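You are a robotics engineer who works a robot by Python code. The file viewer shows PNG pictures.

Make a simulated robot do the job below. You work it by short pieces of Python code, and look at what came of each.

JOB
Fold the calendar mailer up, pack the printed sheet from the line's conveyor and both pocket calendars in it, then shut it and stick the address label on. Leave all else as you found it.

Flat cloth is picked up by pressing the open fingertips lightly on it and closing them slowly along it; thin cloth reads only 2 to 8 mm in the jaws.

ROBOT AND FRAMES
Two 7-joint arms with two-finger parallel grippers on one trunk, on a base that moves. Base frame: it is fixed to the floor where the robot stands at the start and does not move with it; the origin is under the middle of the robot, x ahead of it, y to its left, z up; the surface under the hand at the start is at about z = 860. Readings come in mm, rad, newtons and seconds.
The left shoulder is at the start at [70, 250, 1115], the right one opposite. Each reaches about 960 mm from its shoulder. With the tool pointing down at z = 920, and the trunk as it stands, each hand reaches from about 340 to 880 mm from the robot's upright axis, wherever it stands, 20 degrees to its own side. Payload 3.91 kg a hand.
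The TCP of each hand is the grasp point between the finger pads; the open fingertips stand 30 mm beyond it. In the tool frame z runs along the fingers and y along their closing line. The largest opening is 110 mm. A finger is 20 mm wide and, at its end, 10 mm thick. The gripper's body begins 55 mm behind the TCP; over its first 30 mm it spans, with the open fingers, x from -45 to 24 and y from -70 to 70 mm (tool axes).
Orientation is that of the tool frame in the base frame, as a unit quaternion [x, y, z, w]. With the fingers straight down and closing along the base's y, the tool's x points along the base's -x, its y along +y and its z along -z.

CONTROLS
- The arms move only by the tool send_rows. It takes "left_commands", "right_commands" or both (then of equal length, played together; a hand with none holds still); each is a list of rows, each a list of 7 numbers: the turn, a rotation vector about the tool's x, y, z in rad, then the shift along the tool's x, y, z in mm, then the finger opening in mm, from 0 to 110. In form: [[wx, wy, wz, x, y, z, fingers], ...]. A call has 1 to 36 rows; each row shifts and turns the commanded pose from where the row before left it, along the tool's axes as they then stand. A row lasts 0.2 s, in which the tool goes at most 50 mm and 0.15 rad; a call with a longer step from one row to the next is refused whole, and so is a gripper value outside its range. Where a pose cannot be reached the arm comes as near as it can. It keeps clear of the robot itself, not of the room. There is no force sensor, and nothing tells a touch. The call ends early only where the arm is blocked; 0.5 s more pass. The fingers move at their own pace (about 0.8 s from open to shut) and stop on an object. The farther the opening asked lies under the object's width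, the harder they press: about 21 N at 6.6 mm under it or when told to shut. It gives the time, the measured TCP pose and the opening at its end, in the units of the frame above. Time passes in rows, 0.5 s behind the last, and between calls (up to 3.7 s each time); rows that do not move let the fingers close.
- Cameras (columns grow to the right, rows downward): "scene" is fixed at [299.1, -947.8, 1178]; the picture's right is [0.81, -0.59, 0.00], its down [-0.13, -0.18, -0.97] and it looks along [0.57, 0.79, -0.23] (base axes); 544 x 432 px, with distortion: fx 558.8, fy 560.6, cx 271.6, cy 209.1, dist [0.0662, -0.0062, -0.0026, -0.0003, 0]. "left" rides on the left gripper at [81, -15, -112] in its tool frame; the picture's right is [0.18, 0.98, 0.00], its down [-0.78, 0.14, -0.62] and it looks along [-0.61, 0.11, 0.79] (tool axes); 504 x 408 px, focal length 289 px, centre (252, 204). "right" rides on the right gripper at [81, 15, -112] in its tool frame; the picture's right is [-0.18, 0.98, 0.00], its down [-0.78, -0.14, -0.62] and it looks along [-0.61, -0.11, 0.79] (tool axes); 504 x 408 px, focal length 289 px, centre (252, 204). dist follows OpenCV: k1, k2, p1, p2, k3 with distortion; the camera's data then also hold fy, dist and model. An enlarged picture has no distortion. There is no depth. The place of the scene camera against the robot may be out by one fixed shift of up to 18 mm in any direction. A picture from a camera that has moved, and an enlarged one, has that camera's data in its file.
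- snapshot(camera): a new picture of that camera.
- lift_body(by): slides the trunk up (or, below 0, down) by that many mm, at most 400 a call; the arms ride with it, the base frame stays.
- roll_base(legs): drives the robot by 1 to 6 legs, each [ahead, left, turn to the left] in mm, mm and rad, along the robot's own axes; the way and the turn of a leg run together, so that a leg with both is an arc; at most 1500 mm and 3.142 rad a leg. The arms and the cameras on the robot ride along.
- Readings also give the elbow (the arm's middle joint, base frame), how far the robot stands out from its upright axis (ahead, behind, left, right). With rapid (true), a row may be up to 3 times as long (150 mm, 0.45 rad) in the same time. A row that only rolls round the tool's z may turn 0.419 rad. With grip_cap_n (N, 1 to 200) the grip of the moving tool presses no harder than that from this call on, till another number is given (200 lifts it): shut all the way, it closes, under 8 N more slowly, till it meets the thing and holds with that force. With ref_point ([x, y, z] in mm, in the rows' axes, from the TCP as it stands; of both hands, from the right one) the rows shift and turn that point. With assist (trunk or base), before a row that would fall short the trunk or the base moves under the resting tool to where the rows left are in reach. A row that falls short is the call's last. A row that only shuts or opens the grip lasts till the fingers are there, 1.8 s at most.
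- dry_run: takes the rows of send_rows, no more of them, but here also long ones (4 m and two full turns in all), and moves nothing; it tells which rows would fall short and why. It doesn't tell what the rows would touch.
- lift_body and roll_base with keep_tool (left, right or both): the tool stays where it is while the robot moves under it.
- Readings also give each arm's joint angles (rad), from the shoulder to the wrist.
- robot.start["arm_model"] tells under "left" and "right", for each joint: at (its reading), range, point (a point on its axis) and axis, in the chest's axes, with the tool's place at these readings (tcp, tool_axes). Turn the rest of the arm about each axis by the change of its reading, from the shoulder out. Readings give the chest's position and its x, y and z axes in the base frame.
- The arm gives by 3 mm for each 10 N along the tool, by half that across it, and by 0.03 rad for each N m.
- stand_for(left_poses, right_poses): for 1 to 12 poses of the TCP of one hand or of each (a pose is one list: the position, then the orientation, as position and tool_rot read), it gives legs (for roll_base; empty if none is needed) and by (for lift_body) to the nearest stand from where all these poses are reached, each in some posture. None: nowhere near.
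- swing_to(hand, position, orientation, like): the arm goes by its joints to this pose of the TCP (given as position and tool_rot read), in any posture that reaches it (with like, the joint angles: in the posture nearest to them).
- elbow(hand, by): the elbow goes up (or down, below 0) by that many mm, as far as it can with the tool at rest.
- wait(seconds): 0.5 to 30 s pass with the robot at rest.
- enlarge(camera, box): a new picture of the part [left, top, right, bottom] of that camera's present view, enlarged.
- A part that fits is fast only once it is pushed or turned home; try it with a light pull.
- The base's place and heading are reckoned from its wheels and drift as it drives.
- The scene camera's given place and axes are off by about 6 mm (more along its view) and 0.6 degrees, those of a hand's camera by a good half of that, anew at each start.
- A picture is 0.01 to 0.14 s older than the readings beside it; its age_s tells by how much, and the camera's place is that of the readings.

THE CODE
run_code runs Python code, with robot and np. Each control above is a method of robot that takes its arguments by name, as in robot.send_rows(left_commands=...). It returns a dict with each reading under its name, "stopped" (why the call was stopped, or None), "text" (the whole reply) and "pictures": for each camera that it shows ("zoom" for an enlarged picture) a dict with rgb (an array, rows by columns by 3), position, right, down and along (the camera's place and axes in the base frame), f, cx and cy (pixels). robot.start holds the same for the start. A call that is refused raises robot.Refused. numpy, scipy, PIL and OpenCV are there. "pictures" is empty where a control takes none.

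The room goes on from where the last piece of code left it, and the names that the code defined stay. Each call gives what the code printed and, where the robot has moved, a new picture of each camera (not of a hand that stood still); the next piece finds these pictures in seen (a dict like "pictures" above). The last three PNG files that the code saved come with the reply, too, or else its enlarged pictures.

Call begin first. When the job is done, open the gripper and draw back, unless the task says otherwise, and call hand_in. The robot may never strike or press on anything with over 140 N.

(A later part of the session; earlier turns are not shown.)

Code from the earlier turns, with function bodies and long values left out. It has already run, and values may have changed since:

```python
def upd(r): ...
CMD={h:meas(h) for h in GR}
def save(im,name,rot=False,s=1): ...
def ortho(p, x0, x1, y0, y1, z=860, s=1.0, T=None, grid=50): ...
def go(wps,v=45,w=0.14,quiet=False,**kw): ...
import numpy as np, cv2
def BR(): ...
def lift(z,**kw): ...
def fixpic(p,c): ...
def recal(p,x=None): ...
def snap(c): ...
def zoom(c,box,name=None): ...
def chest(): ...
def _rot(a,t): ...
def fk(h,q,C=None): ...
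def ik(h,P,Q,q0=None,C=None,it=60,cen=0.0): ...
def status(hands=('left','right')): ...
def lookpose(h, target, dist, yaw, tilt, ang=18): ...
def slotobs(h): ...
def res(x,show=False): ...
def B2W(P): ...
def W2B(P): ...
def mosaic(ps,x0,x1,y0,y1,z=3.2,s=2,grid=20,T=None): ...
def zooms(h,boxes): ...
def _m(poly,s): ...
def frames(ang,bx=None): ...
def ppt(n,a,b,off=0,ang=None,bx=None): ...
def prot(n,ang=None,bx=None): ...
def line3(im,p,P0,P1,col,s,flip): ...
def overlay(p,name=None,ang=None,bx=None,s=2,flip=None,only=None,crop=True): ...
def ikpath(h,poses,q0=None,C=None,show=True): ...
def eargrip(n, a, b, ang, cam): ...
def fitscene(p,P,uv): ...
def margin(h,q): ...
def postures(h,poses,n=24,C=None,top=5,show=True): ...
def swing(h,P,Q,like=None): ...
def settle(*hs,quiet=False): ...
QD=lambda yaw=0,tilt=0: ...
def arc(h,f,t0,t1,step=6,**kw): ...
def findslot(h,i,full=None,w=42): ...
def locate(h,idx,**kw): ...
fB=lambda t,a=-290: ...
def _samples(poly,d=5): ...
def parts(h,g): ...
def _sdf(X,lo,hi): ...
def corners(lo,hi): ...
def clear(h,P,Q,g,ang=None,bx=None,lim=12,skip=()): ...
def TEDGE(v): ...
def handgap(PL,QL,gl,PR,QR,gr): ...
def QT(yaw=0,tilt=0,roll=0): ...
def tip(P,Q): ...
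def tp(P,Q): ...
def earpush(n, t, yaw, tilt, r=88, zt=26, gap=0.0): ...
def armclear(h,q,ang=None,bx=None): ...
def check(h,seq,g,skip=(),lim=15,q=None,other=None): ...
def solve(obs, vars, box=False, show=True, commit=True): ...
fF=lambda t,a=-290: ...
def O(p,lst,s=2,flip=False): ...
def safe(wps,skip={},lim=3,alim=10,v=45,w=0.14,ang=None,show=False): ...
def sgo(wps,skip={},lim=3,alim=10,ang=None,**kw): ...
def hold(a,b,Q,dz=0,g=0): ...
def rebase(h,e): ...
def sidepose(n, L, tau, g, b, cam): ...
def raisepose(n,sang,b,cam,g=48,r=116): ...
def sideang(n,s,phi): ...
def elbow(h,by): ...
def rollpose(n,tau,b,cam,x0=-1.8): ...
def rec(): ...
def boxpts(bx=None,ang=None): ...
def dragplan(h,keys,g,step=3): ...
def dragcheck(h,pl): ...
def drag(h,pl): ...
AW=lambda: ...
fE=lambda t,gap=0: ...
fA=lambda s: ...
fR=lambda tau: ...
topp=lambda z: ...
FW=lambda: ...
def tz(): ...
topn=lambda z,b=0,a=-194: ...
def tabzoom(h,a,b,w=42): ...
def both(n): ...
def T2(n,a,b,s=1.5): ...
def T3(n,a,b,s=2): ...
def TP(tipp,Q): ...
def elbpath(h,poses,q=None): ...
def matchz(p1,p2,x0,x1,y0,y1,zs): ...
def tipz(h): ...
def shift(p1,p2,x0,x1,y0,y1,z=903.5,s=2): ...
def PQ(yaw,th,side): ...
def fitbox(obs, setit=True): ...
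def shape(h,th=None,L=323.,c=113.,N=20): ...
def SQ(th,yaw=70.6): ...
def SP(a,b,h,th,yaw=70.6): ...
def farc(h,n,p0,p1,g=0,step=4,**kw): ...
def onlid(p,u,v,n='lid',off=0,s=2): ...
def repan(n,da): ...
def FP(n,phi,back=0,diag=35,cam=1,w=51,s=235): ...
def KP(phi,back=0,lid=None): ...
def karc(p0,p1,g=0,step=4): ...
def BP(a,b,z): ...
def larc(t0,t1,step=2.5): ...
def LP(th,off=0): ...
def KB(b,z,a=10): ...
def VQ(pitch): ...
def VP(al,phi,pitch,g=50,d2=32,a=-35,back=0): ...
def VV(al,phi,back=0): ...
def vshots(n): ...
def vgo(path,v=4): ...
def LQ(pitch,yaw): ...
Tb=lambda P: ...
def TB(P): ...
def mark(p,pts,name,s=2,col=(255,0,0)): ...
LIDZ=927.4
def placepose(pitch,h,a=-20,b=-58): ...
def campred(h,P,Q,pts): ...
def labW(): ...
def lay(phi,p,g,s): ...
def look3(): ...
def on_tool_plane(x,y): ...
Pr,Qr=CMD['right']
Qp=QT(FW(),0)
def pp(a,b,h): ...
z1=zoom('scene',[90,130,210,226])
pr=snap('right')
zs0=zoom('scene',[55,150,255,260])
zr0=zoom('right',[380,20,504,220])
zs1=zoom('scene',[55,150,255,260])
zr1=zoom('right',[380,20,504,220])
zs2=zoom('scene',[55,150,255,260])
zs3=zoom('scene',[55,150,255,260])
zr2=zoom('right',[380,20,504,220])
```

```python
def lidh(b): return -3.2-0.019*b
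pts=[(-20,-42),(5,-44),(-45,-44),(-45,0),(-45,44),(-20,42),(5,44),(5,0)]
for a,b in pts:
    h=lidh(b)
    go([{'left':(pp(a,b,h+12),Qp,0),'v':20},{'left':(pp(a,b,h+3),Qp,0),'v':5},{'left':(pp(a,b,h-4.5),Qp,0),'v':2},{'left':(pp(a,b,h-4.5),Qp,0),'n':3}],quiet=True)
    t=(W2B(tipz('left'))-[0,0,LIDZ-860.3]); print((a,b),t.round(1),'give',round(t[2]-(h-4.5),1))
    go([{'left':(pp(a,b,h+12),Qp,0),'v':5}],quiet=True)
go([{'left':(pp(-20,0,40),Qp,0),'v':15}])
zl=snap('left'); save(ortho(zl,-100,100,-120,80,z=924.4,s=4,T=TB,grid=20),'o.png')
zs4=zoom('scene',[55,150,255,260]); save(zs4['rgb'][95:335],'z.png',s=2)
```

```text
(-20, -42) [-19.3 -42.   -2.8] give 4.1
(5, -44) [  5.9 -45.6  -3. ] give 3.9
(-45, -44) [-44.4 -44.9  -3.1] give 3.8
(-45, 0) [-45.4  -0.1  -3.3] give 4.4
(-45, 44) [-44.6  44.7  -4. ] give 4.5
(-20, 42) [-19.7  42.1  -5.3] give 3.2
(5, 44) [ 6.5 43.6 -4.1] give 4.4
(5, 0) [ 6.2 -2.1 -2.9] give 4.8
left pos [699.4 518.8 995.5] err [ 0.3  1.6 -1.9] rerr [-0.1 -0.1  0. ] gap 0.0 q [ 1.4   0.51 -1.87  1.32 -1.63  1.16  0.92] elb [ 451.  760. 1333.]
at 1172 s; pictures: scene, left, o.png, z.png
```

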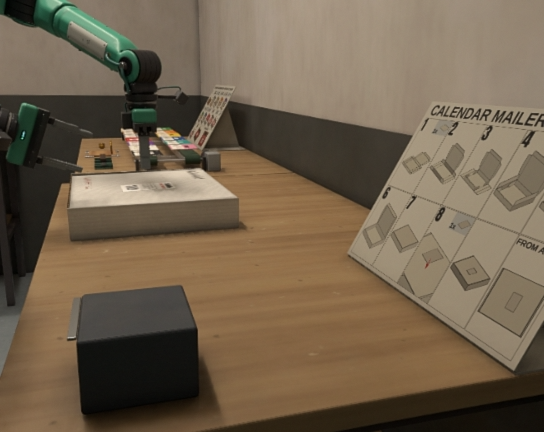

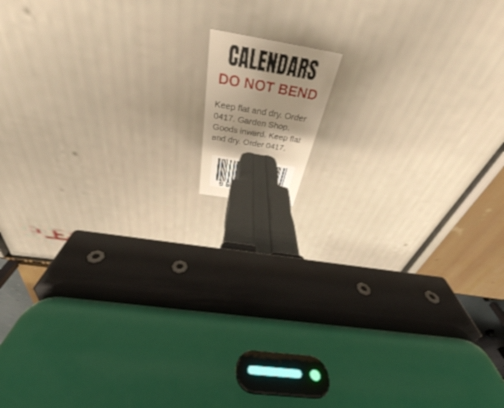

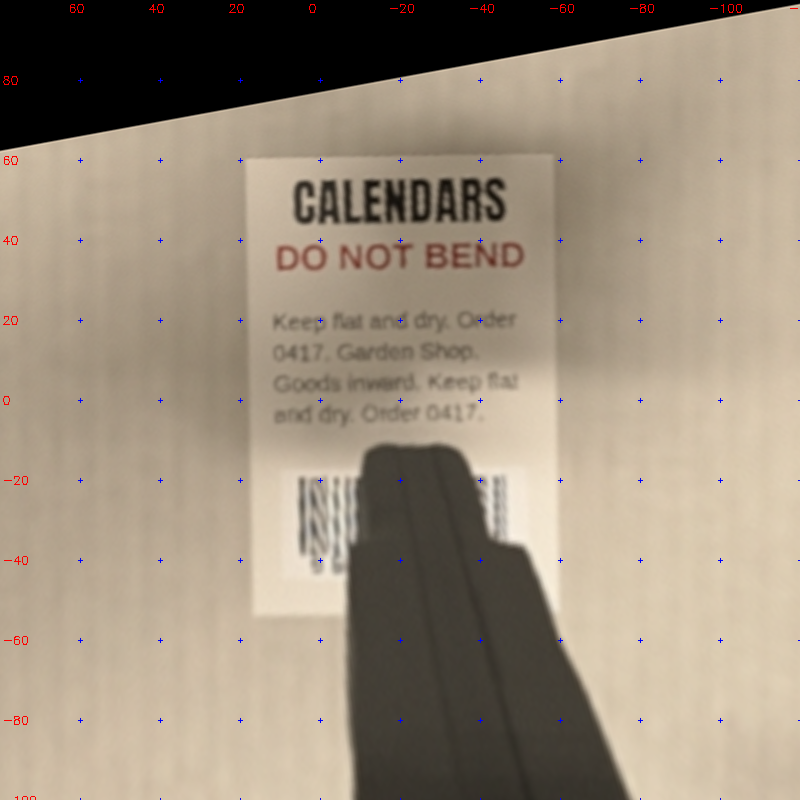

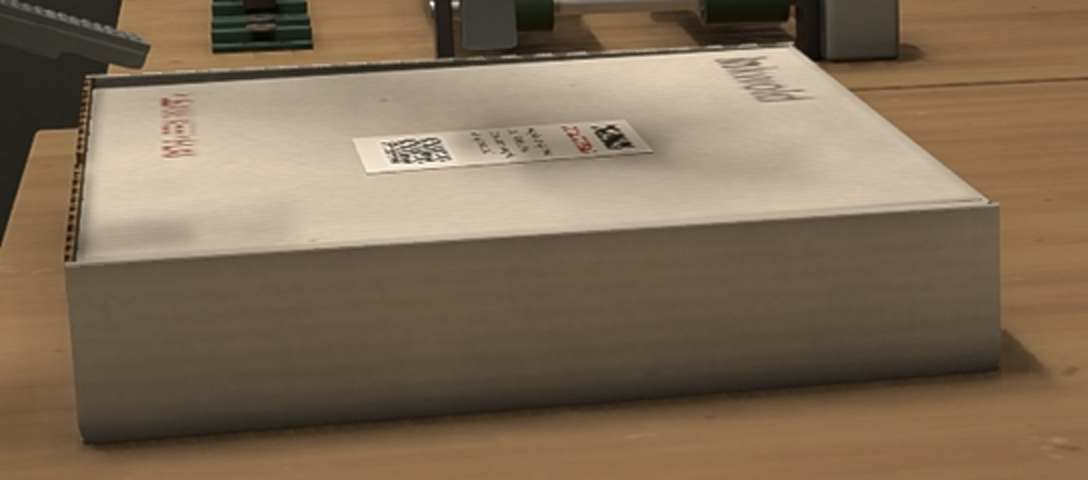

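```python
zA=zoom('scene',[105,165,195,205])
h=lidh(0)
go([{'left':(pp(-20,-4,h+8),Qp,0),'v':10},{'left':(pp(-20,-4,h+2),Qp,0),'v':3},{'left':(pp(-20,-4,h-1.3),Qp,0),'v':1.1}],quiet=True)
print((W2B(tipz('left'))-[0,0,LIDZ-860.3]).round(1))
zB=zoom('scene',[105,165,195,205])
go([{'left':(pp(-20,5,h-1.45),Qp,0),'v':1.2}],quiet=True)
print((W2B(tipz('left'))-[0,0,LIDZ-860.3]).round(1))
zC=zoom('scene',[105,165,195,205])
go([{'left':(pp(-20,5,h+3),Qp,0),'v':1.5},{'left':(pp(-20,0,40),Qp,0),'v':12}],quiet=True)
zD=zoom('scene',[105,165,195,205])
save(np.vstack([z['rgb'][130:310] for z in (zA,zB,zC,zD)]),'z.png',s=2)
zl=snap('left'); save(ortho(zl,-100,100,-120,80,z=924.4,s=4,T=TB,grid=20),'o.png')
zs5=zoom('scene',[55,150,255,260]); save(zs5['rgb'][95:335],'z2.png',s=2)
```

```text
[-19.7  -3.7  -3.8]
[-19.2   1.5  -2.8]
at 1178 s; pictures: scene, z.png, o.png, z2.png
```

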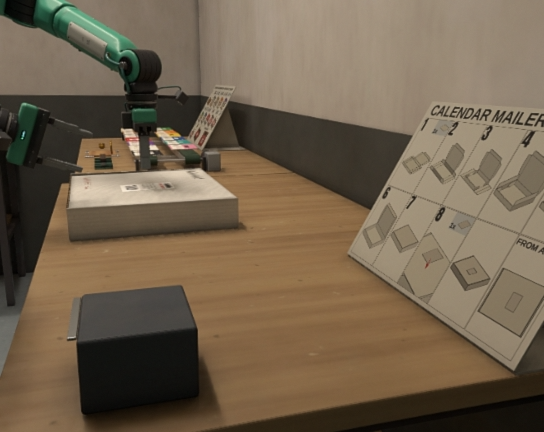

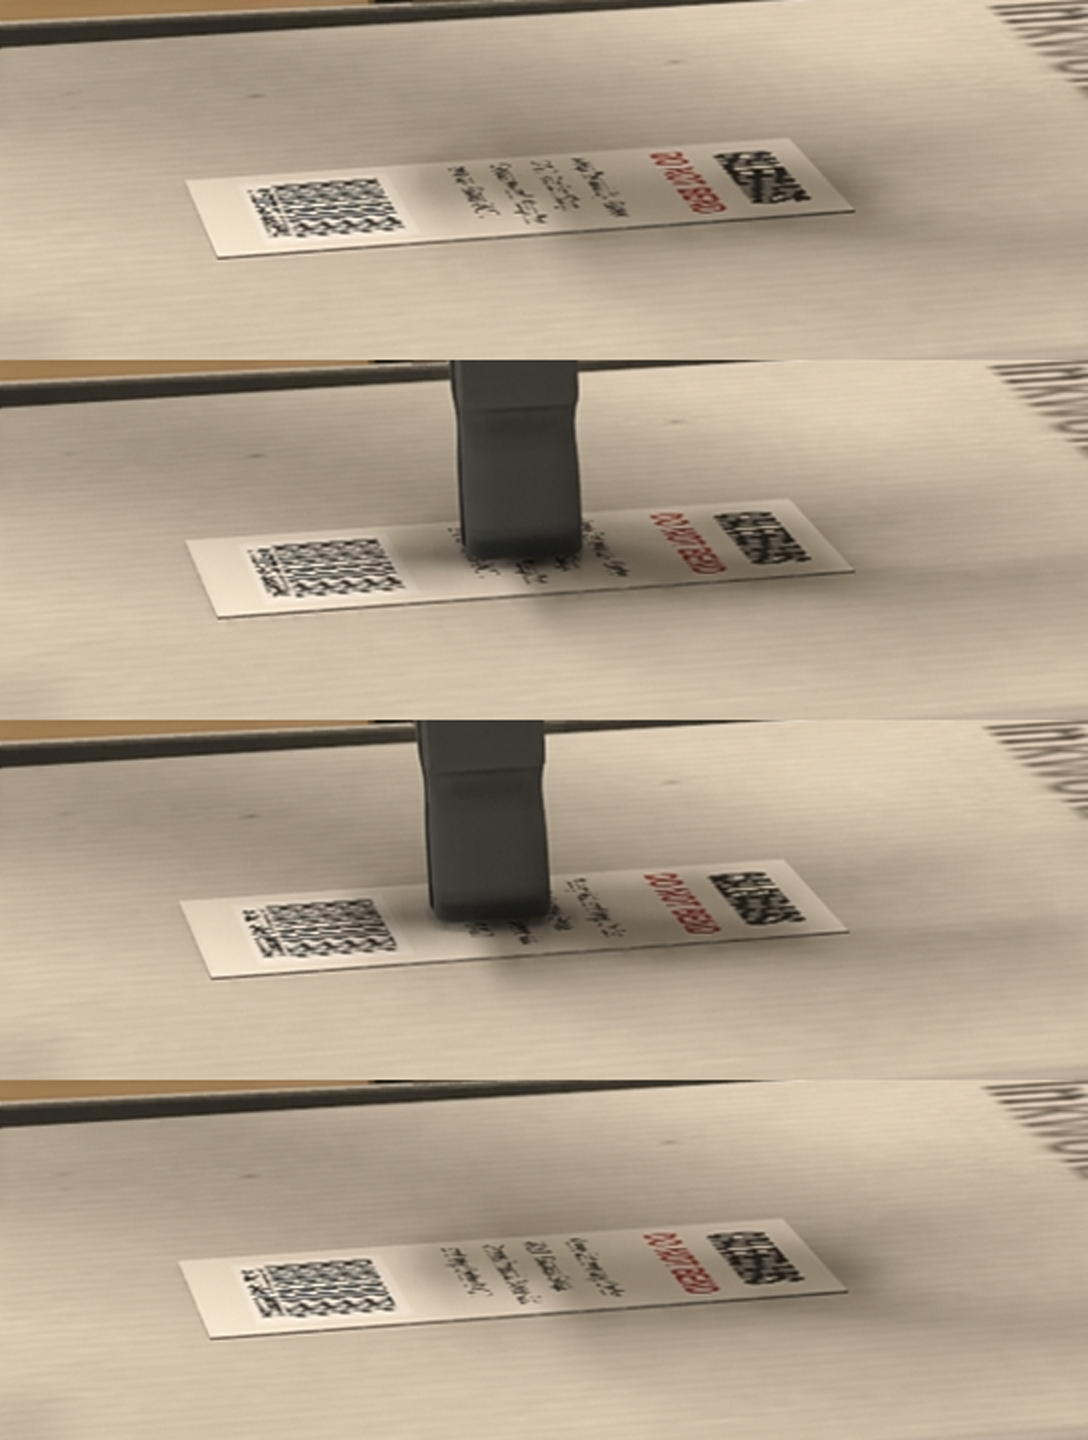

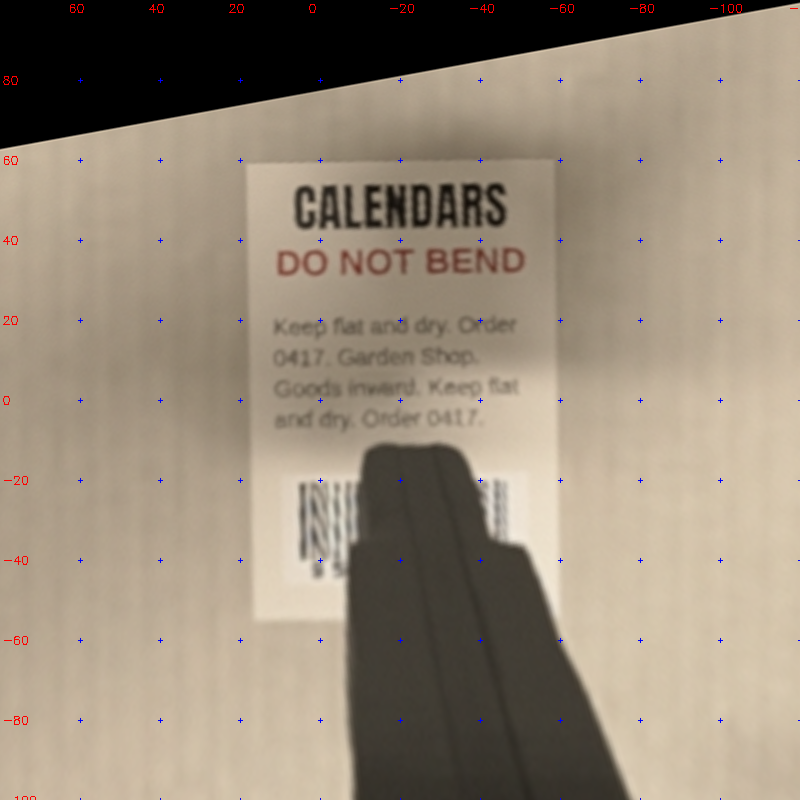

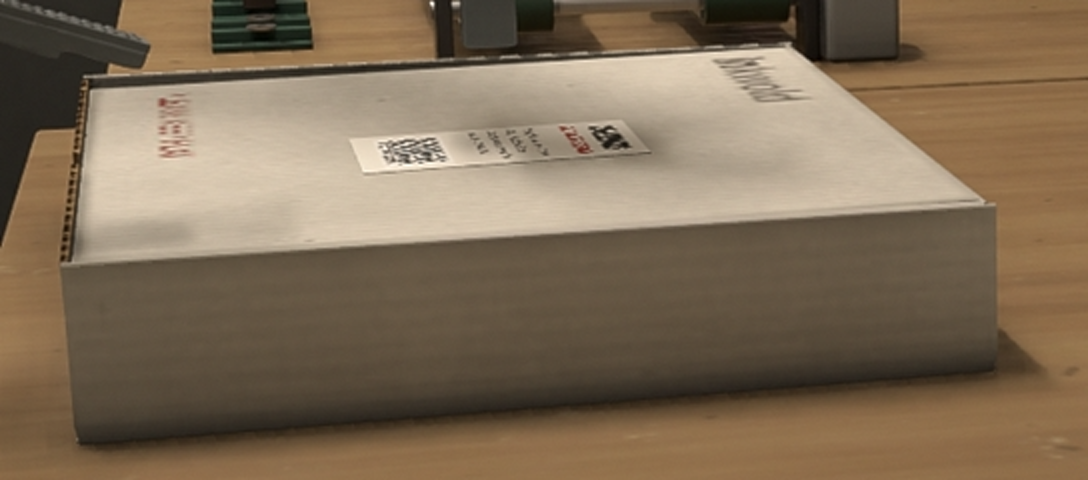

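```python
go([{'left':(pp(-20,0,130),Qp,0),'v':30},{'left':((680,620,1150),QT(0,25),110)},{'left':((640,740,1160),QT(-10,35),110)}])
path=[((560,380,1120),LQ(25,5)),((600,380,1190),QT(0,45)),((620,480,1240),QT(0,32))]
elbpath('right',path)
go([{'right':(P,Q,110)} for P,Q in path])
pr=snap('right'); save(ortho(pr,-220,220,-250,250,z=925,s=2,T=TB),'o.png')
zs6=zoom('scene',[55,150,255,260]); save(zs6['rgb'][95:335],'z.png',s=2)
```

```text
left pos [ 641.2  742.4 1156.8] err [ 1.2  2.4 -3.2] rerr [-0.1  0.1  0.2] gap 110.0 q [ 1.58  1.3  -1.83  1.92 -2.02  0.81  0.65] elb [ 226.  960. 1402.]
[ 560  380 1120] [ 1.16  0.24 -1.77  1.99 -0.04 -1.67  0.15] e 0.2 0.024 elb [ 458.    3. 1244.] wr [ 388.  365. 1201.]
[ 600  380 1190] [ 1.73  0.16 -1.94  1.91  0.82 -1.4  -1.2 ] e 0.0 0.0 elb [ 494.   36. 1460.] wr [ 466.  380. 1324.]
[ 620  480 1240] [ 1.76 -0.04 -1.78  1.55  1.2  -1.38 -1.47] e 0.0 0.001 elb [ 493.  118. 1475.] wr [ 519.  480. 1401.]
right pos [ 618.6  480.9 1238.7] err [-1.4  0.9 -1.3] rerr [-0.3 -0.  -0.1] gap 109.8 q [ 1.74 -0.04 -1.74  1.56  1.17 -1.43 -1.48] elb [ 490.  111. 1459.]
at 1185 s; pictures: scene, right, left, o.png, z.png
```

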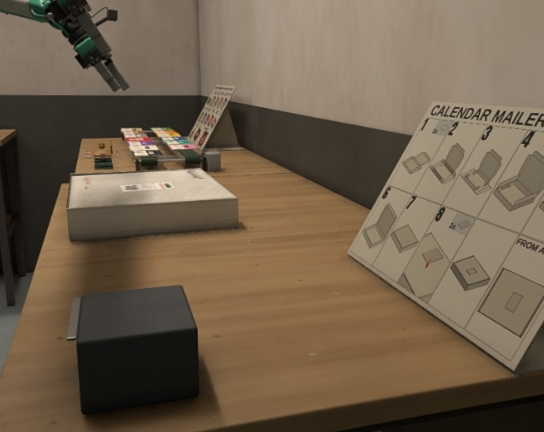

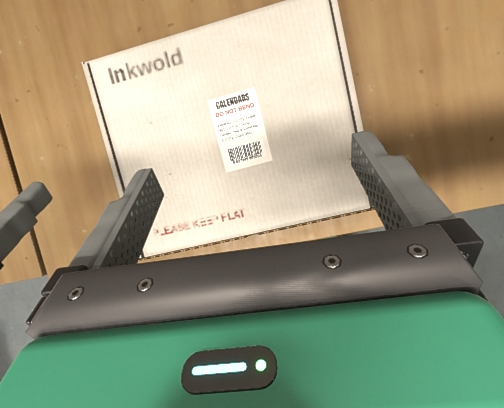

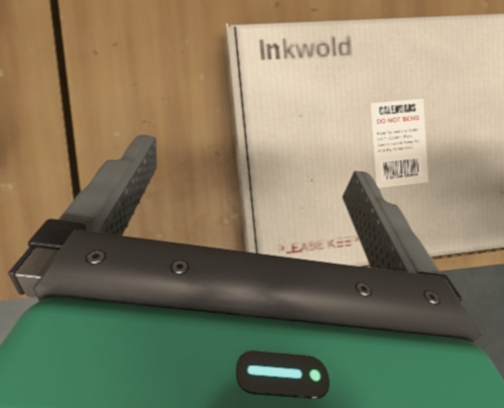

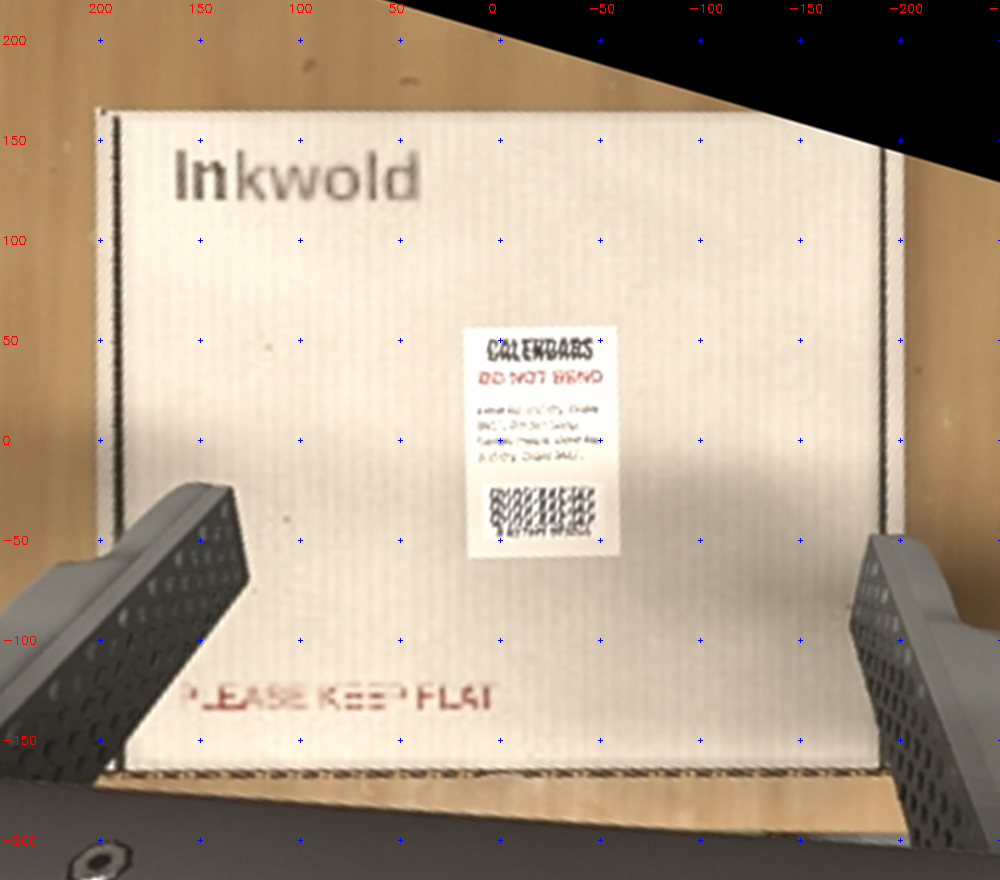

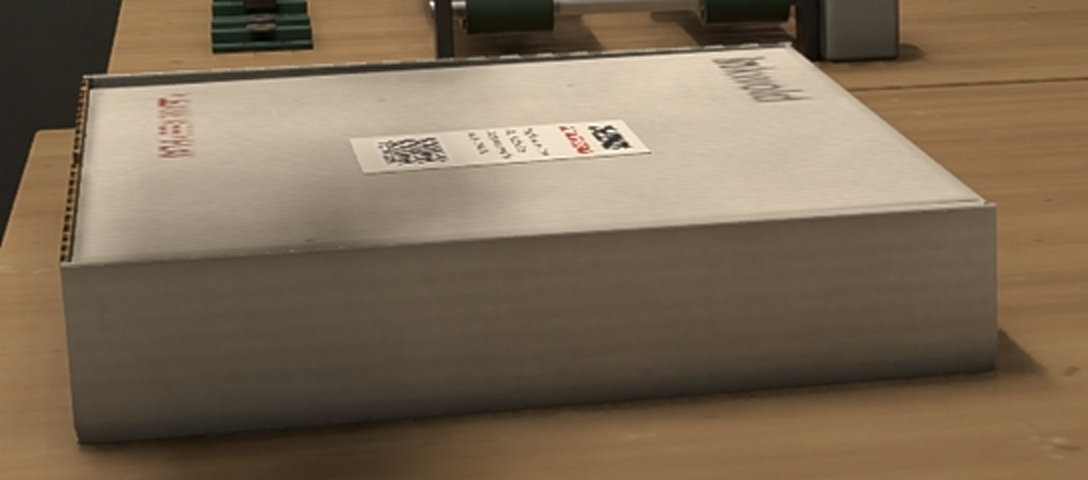

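```python
path=[((640,300,1210),QT(0,40)),((660,100,1180),QT(0,55)),((660,-80,1150),QT(0,75)),((690,-190,1130),QT(0,85))]
go([{'right':(P,Q,110)} for P,Q in path])
upd(robot.wait(seconds=10))
zc=zoom('right',[180,85,330,200]); save(zc,'c.png',s=2)
zs7=zoom('scene',[55,150,255,260]); save(np.vstack([zs6['rgb'][95:335],zs7['rgb'][95:335]]),'z.png',s=2)
save(snap('scene'),'s.png',s=2)
status()
```

```text
right pos [ 689.1 -190.5 1130.6] err [-0.9 -0.5  0.6] rerr [-0.1  0.   0.1] gap 109.8 q [ 1.38  1.3  -2.02  1.7  -0.96 -0.68 -0.6 ] elb [ 216. -303. 1366.]
left pos [ 641.7  741.9 1158.3] err [ 1.7  1.9 -1.7] rerr [-0.1  0.1  0.2] gap 110.0 q [ 1.6   1.3  -1.83  1.92 -2.    0.82  0.64] elb [ 226.  959. 1397.]
right pos [ 688.1 -189.9 1130.2] err [-1.9  0.1  0.2] rerr [-0.1 -0.   0.2] gap 109.8 q [ 1.38  1.3  -2.02  1.7  -0.96 -0.68 -0.6 ] elb [ 214. -302. 1365.]
at 1200 s; pictures: scene, right, c.png, z.png, s.png
```

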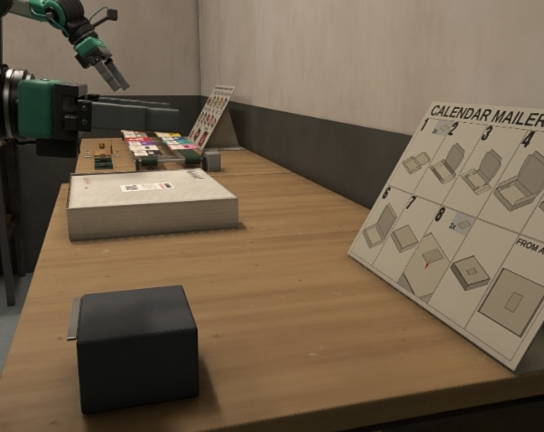

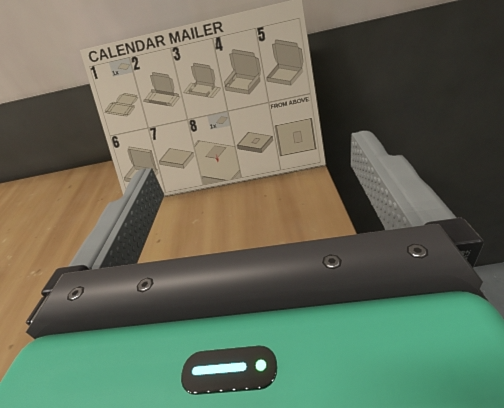

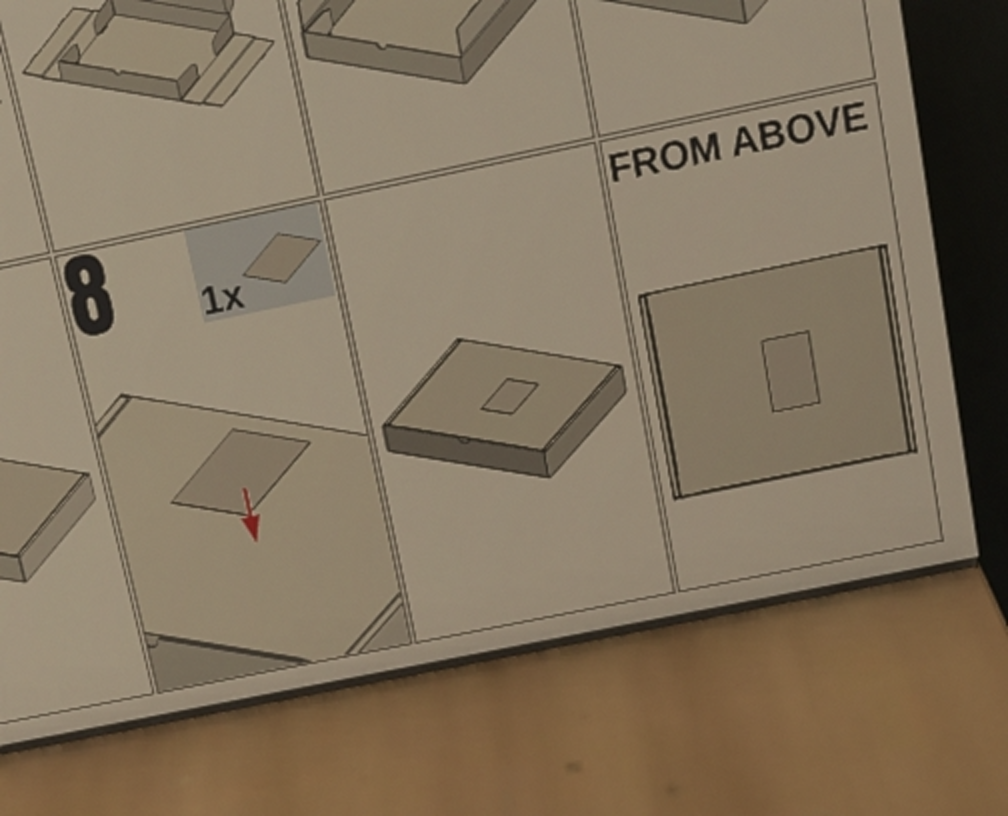

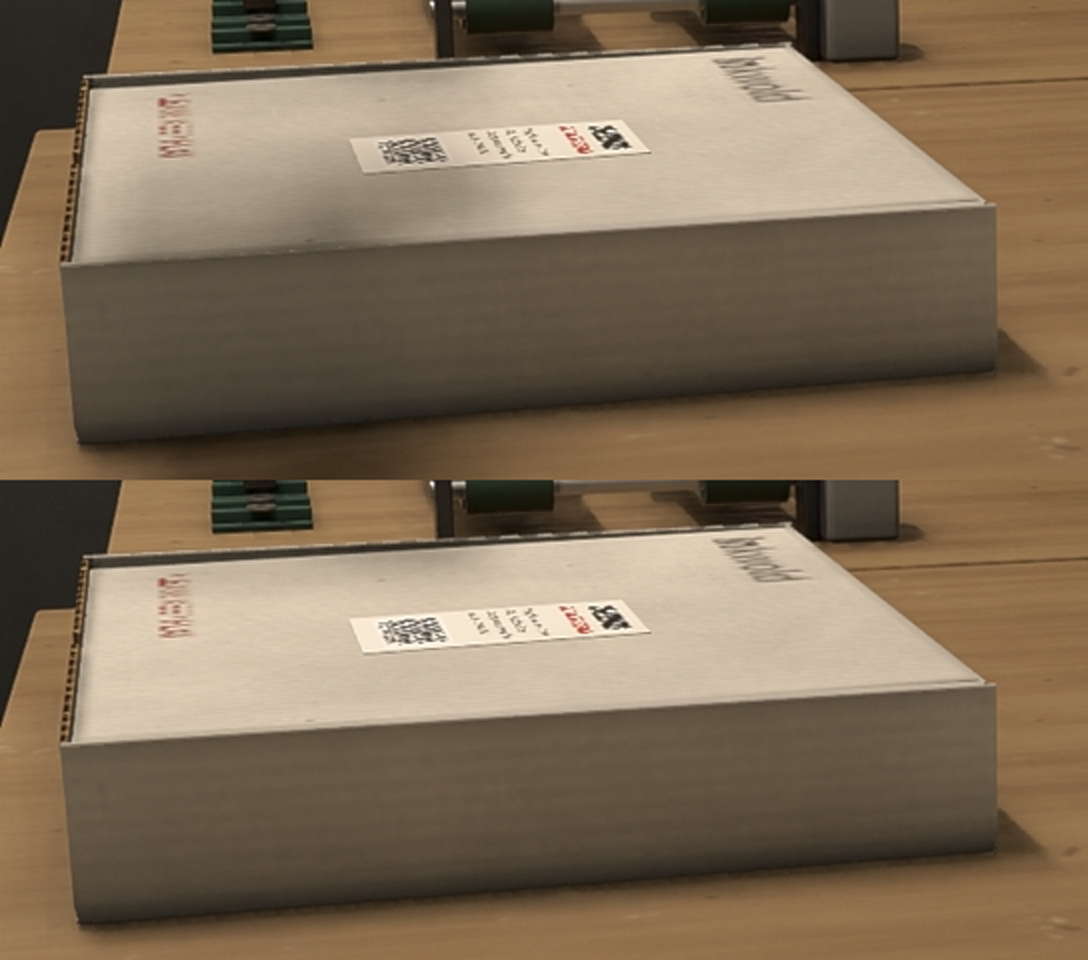

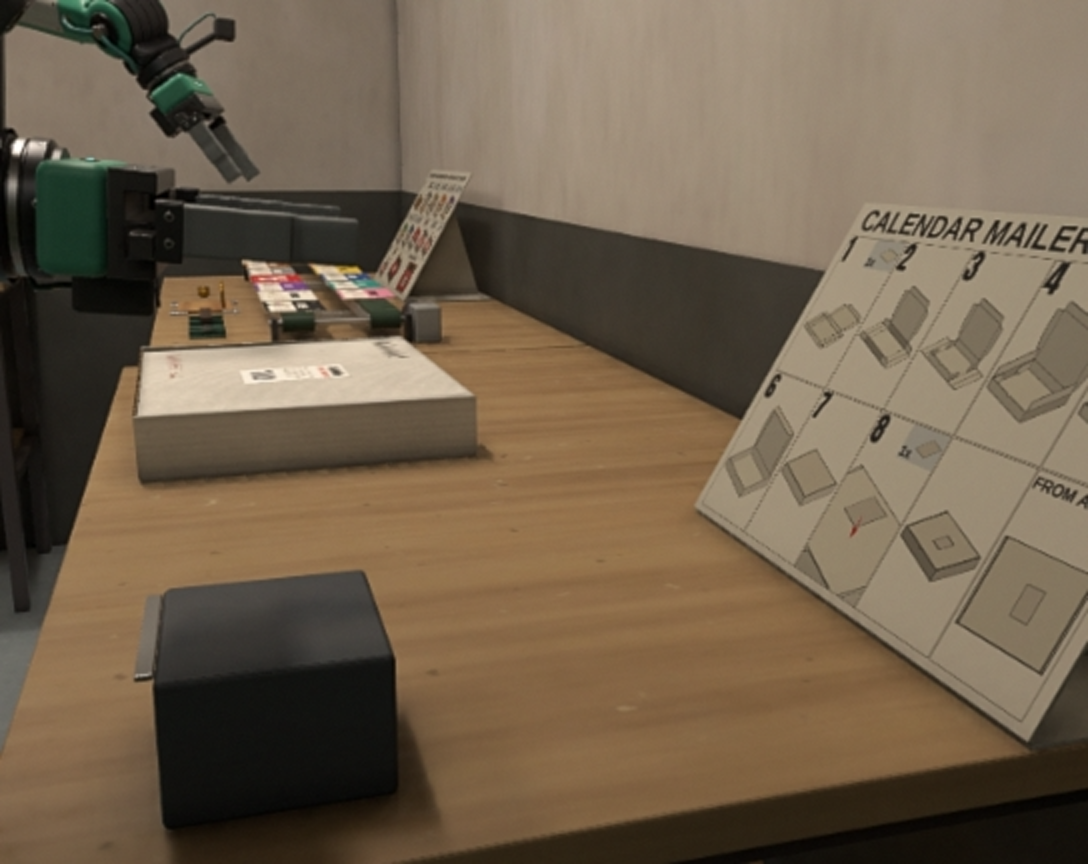

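Request:
hand_in()

```text
Handed in.
```

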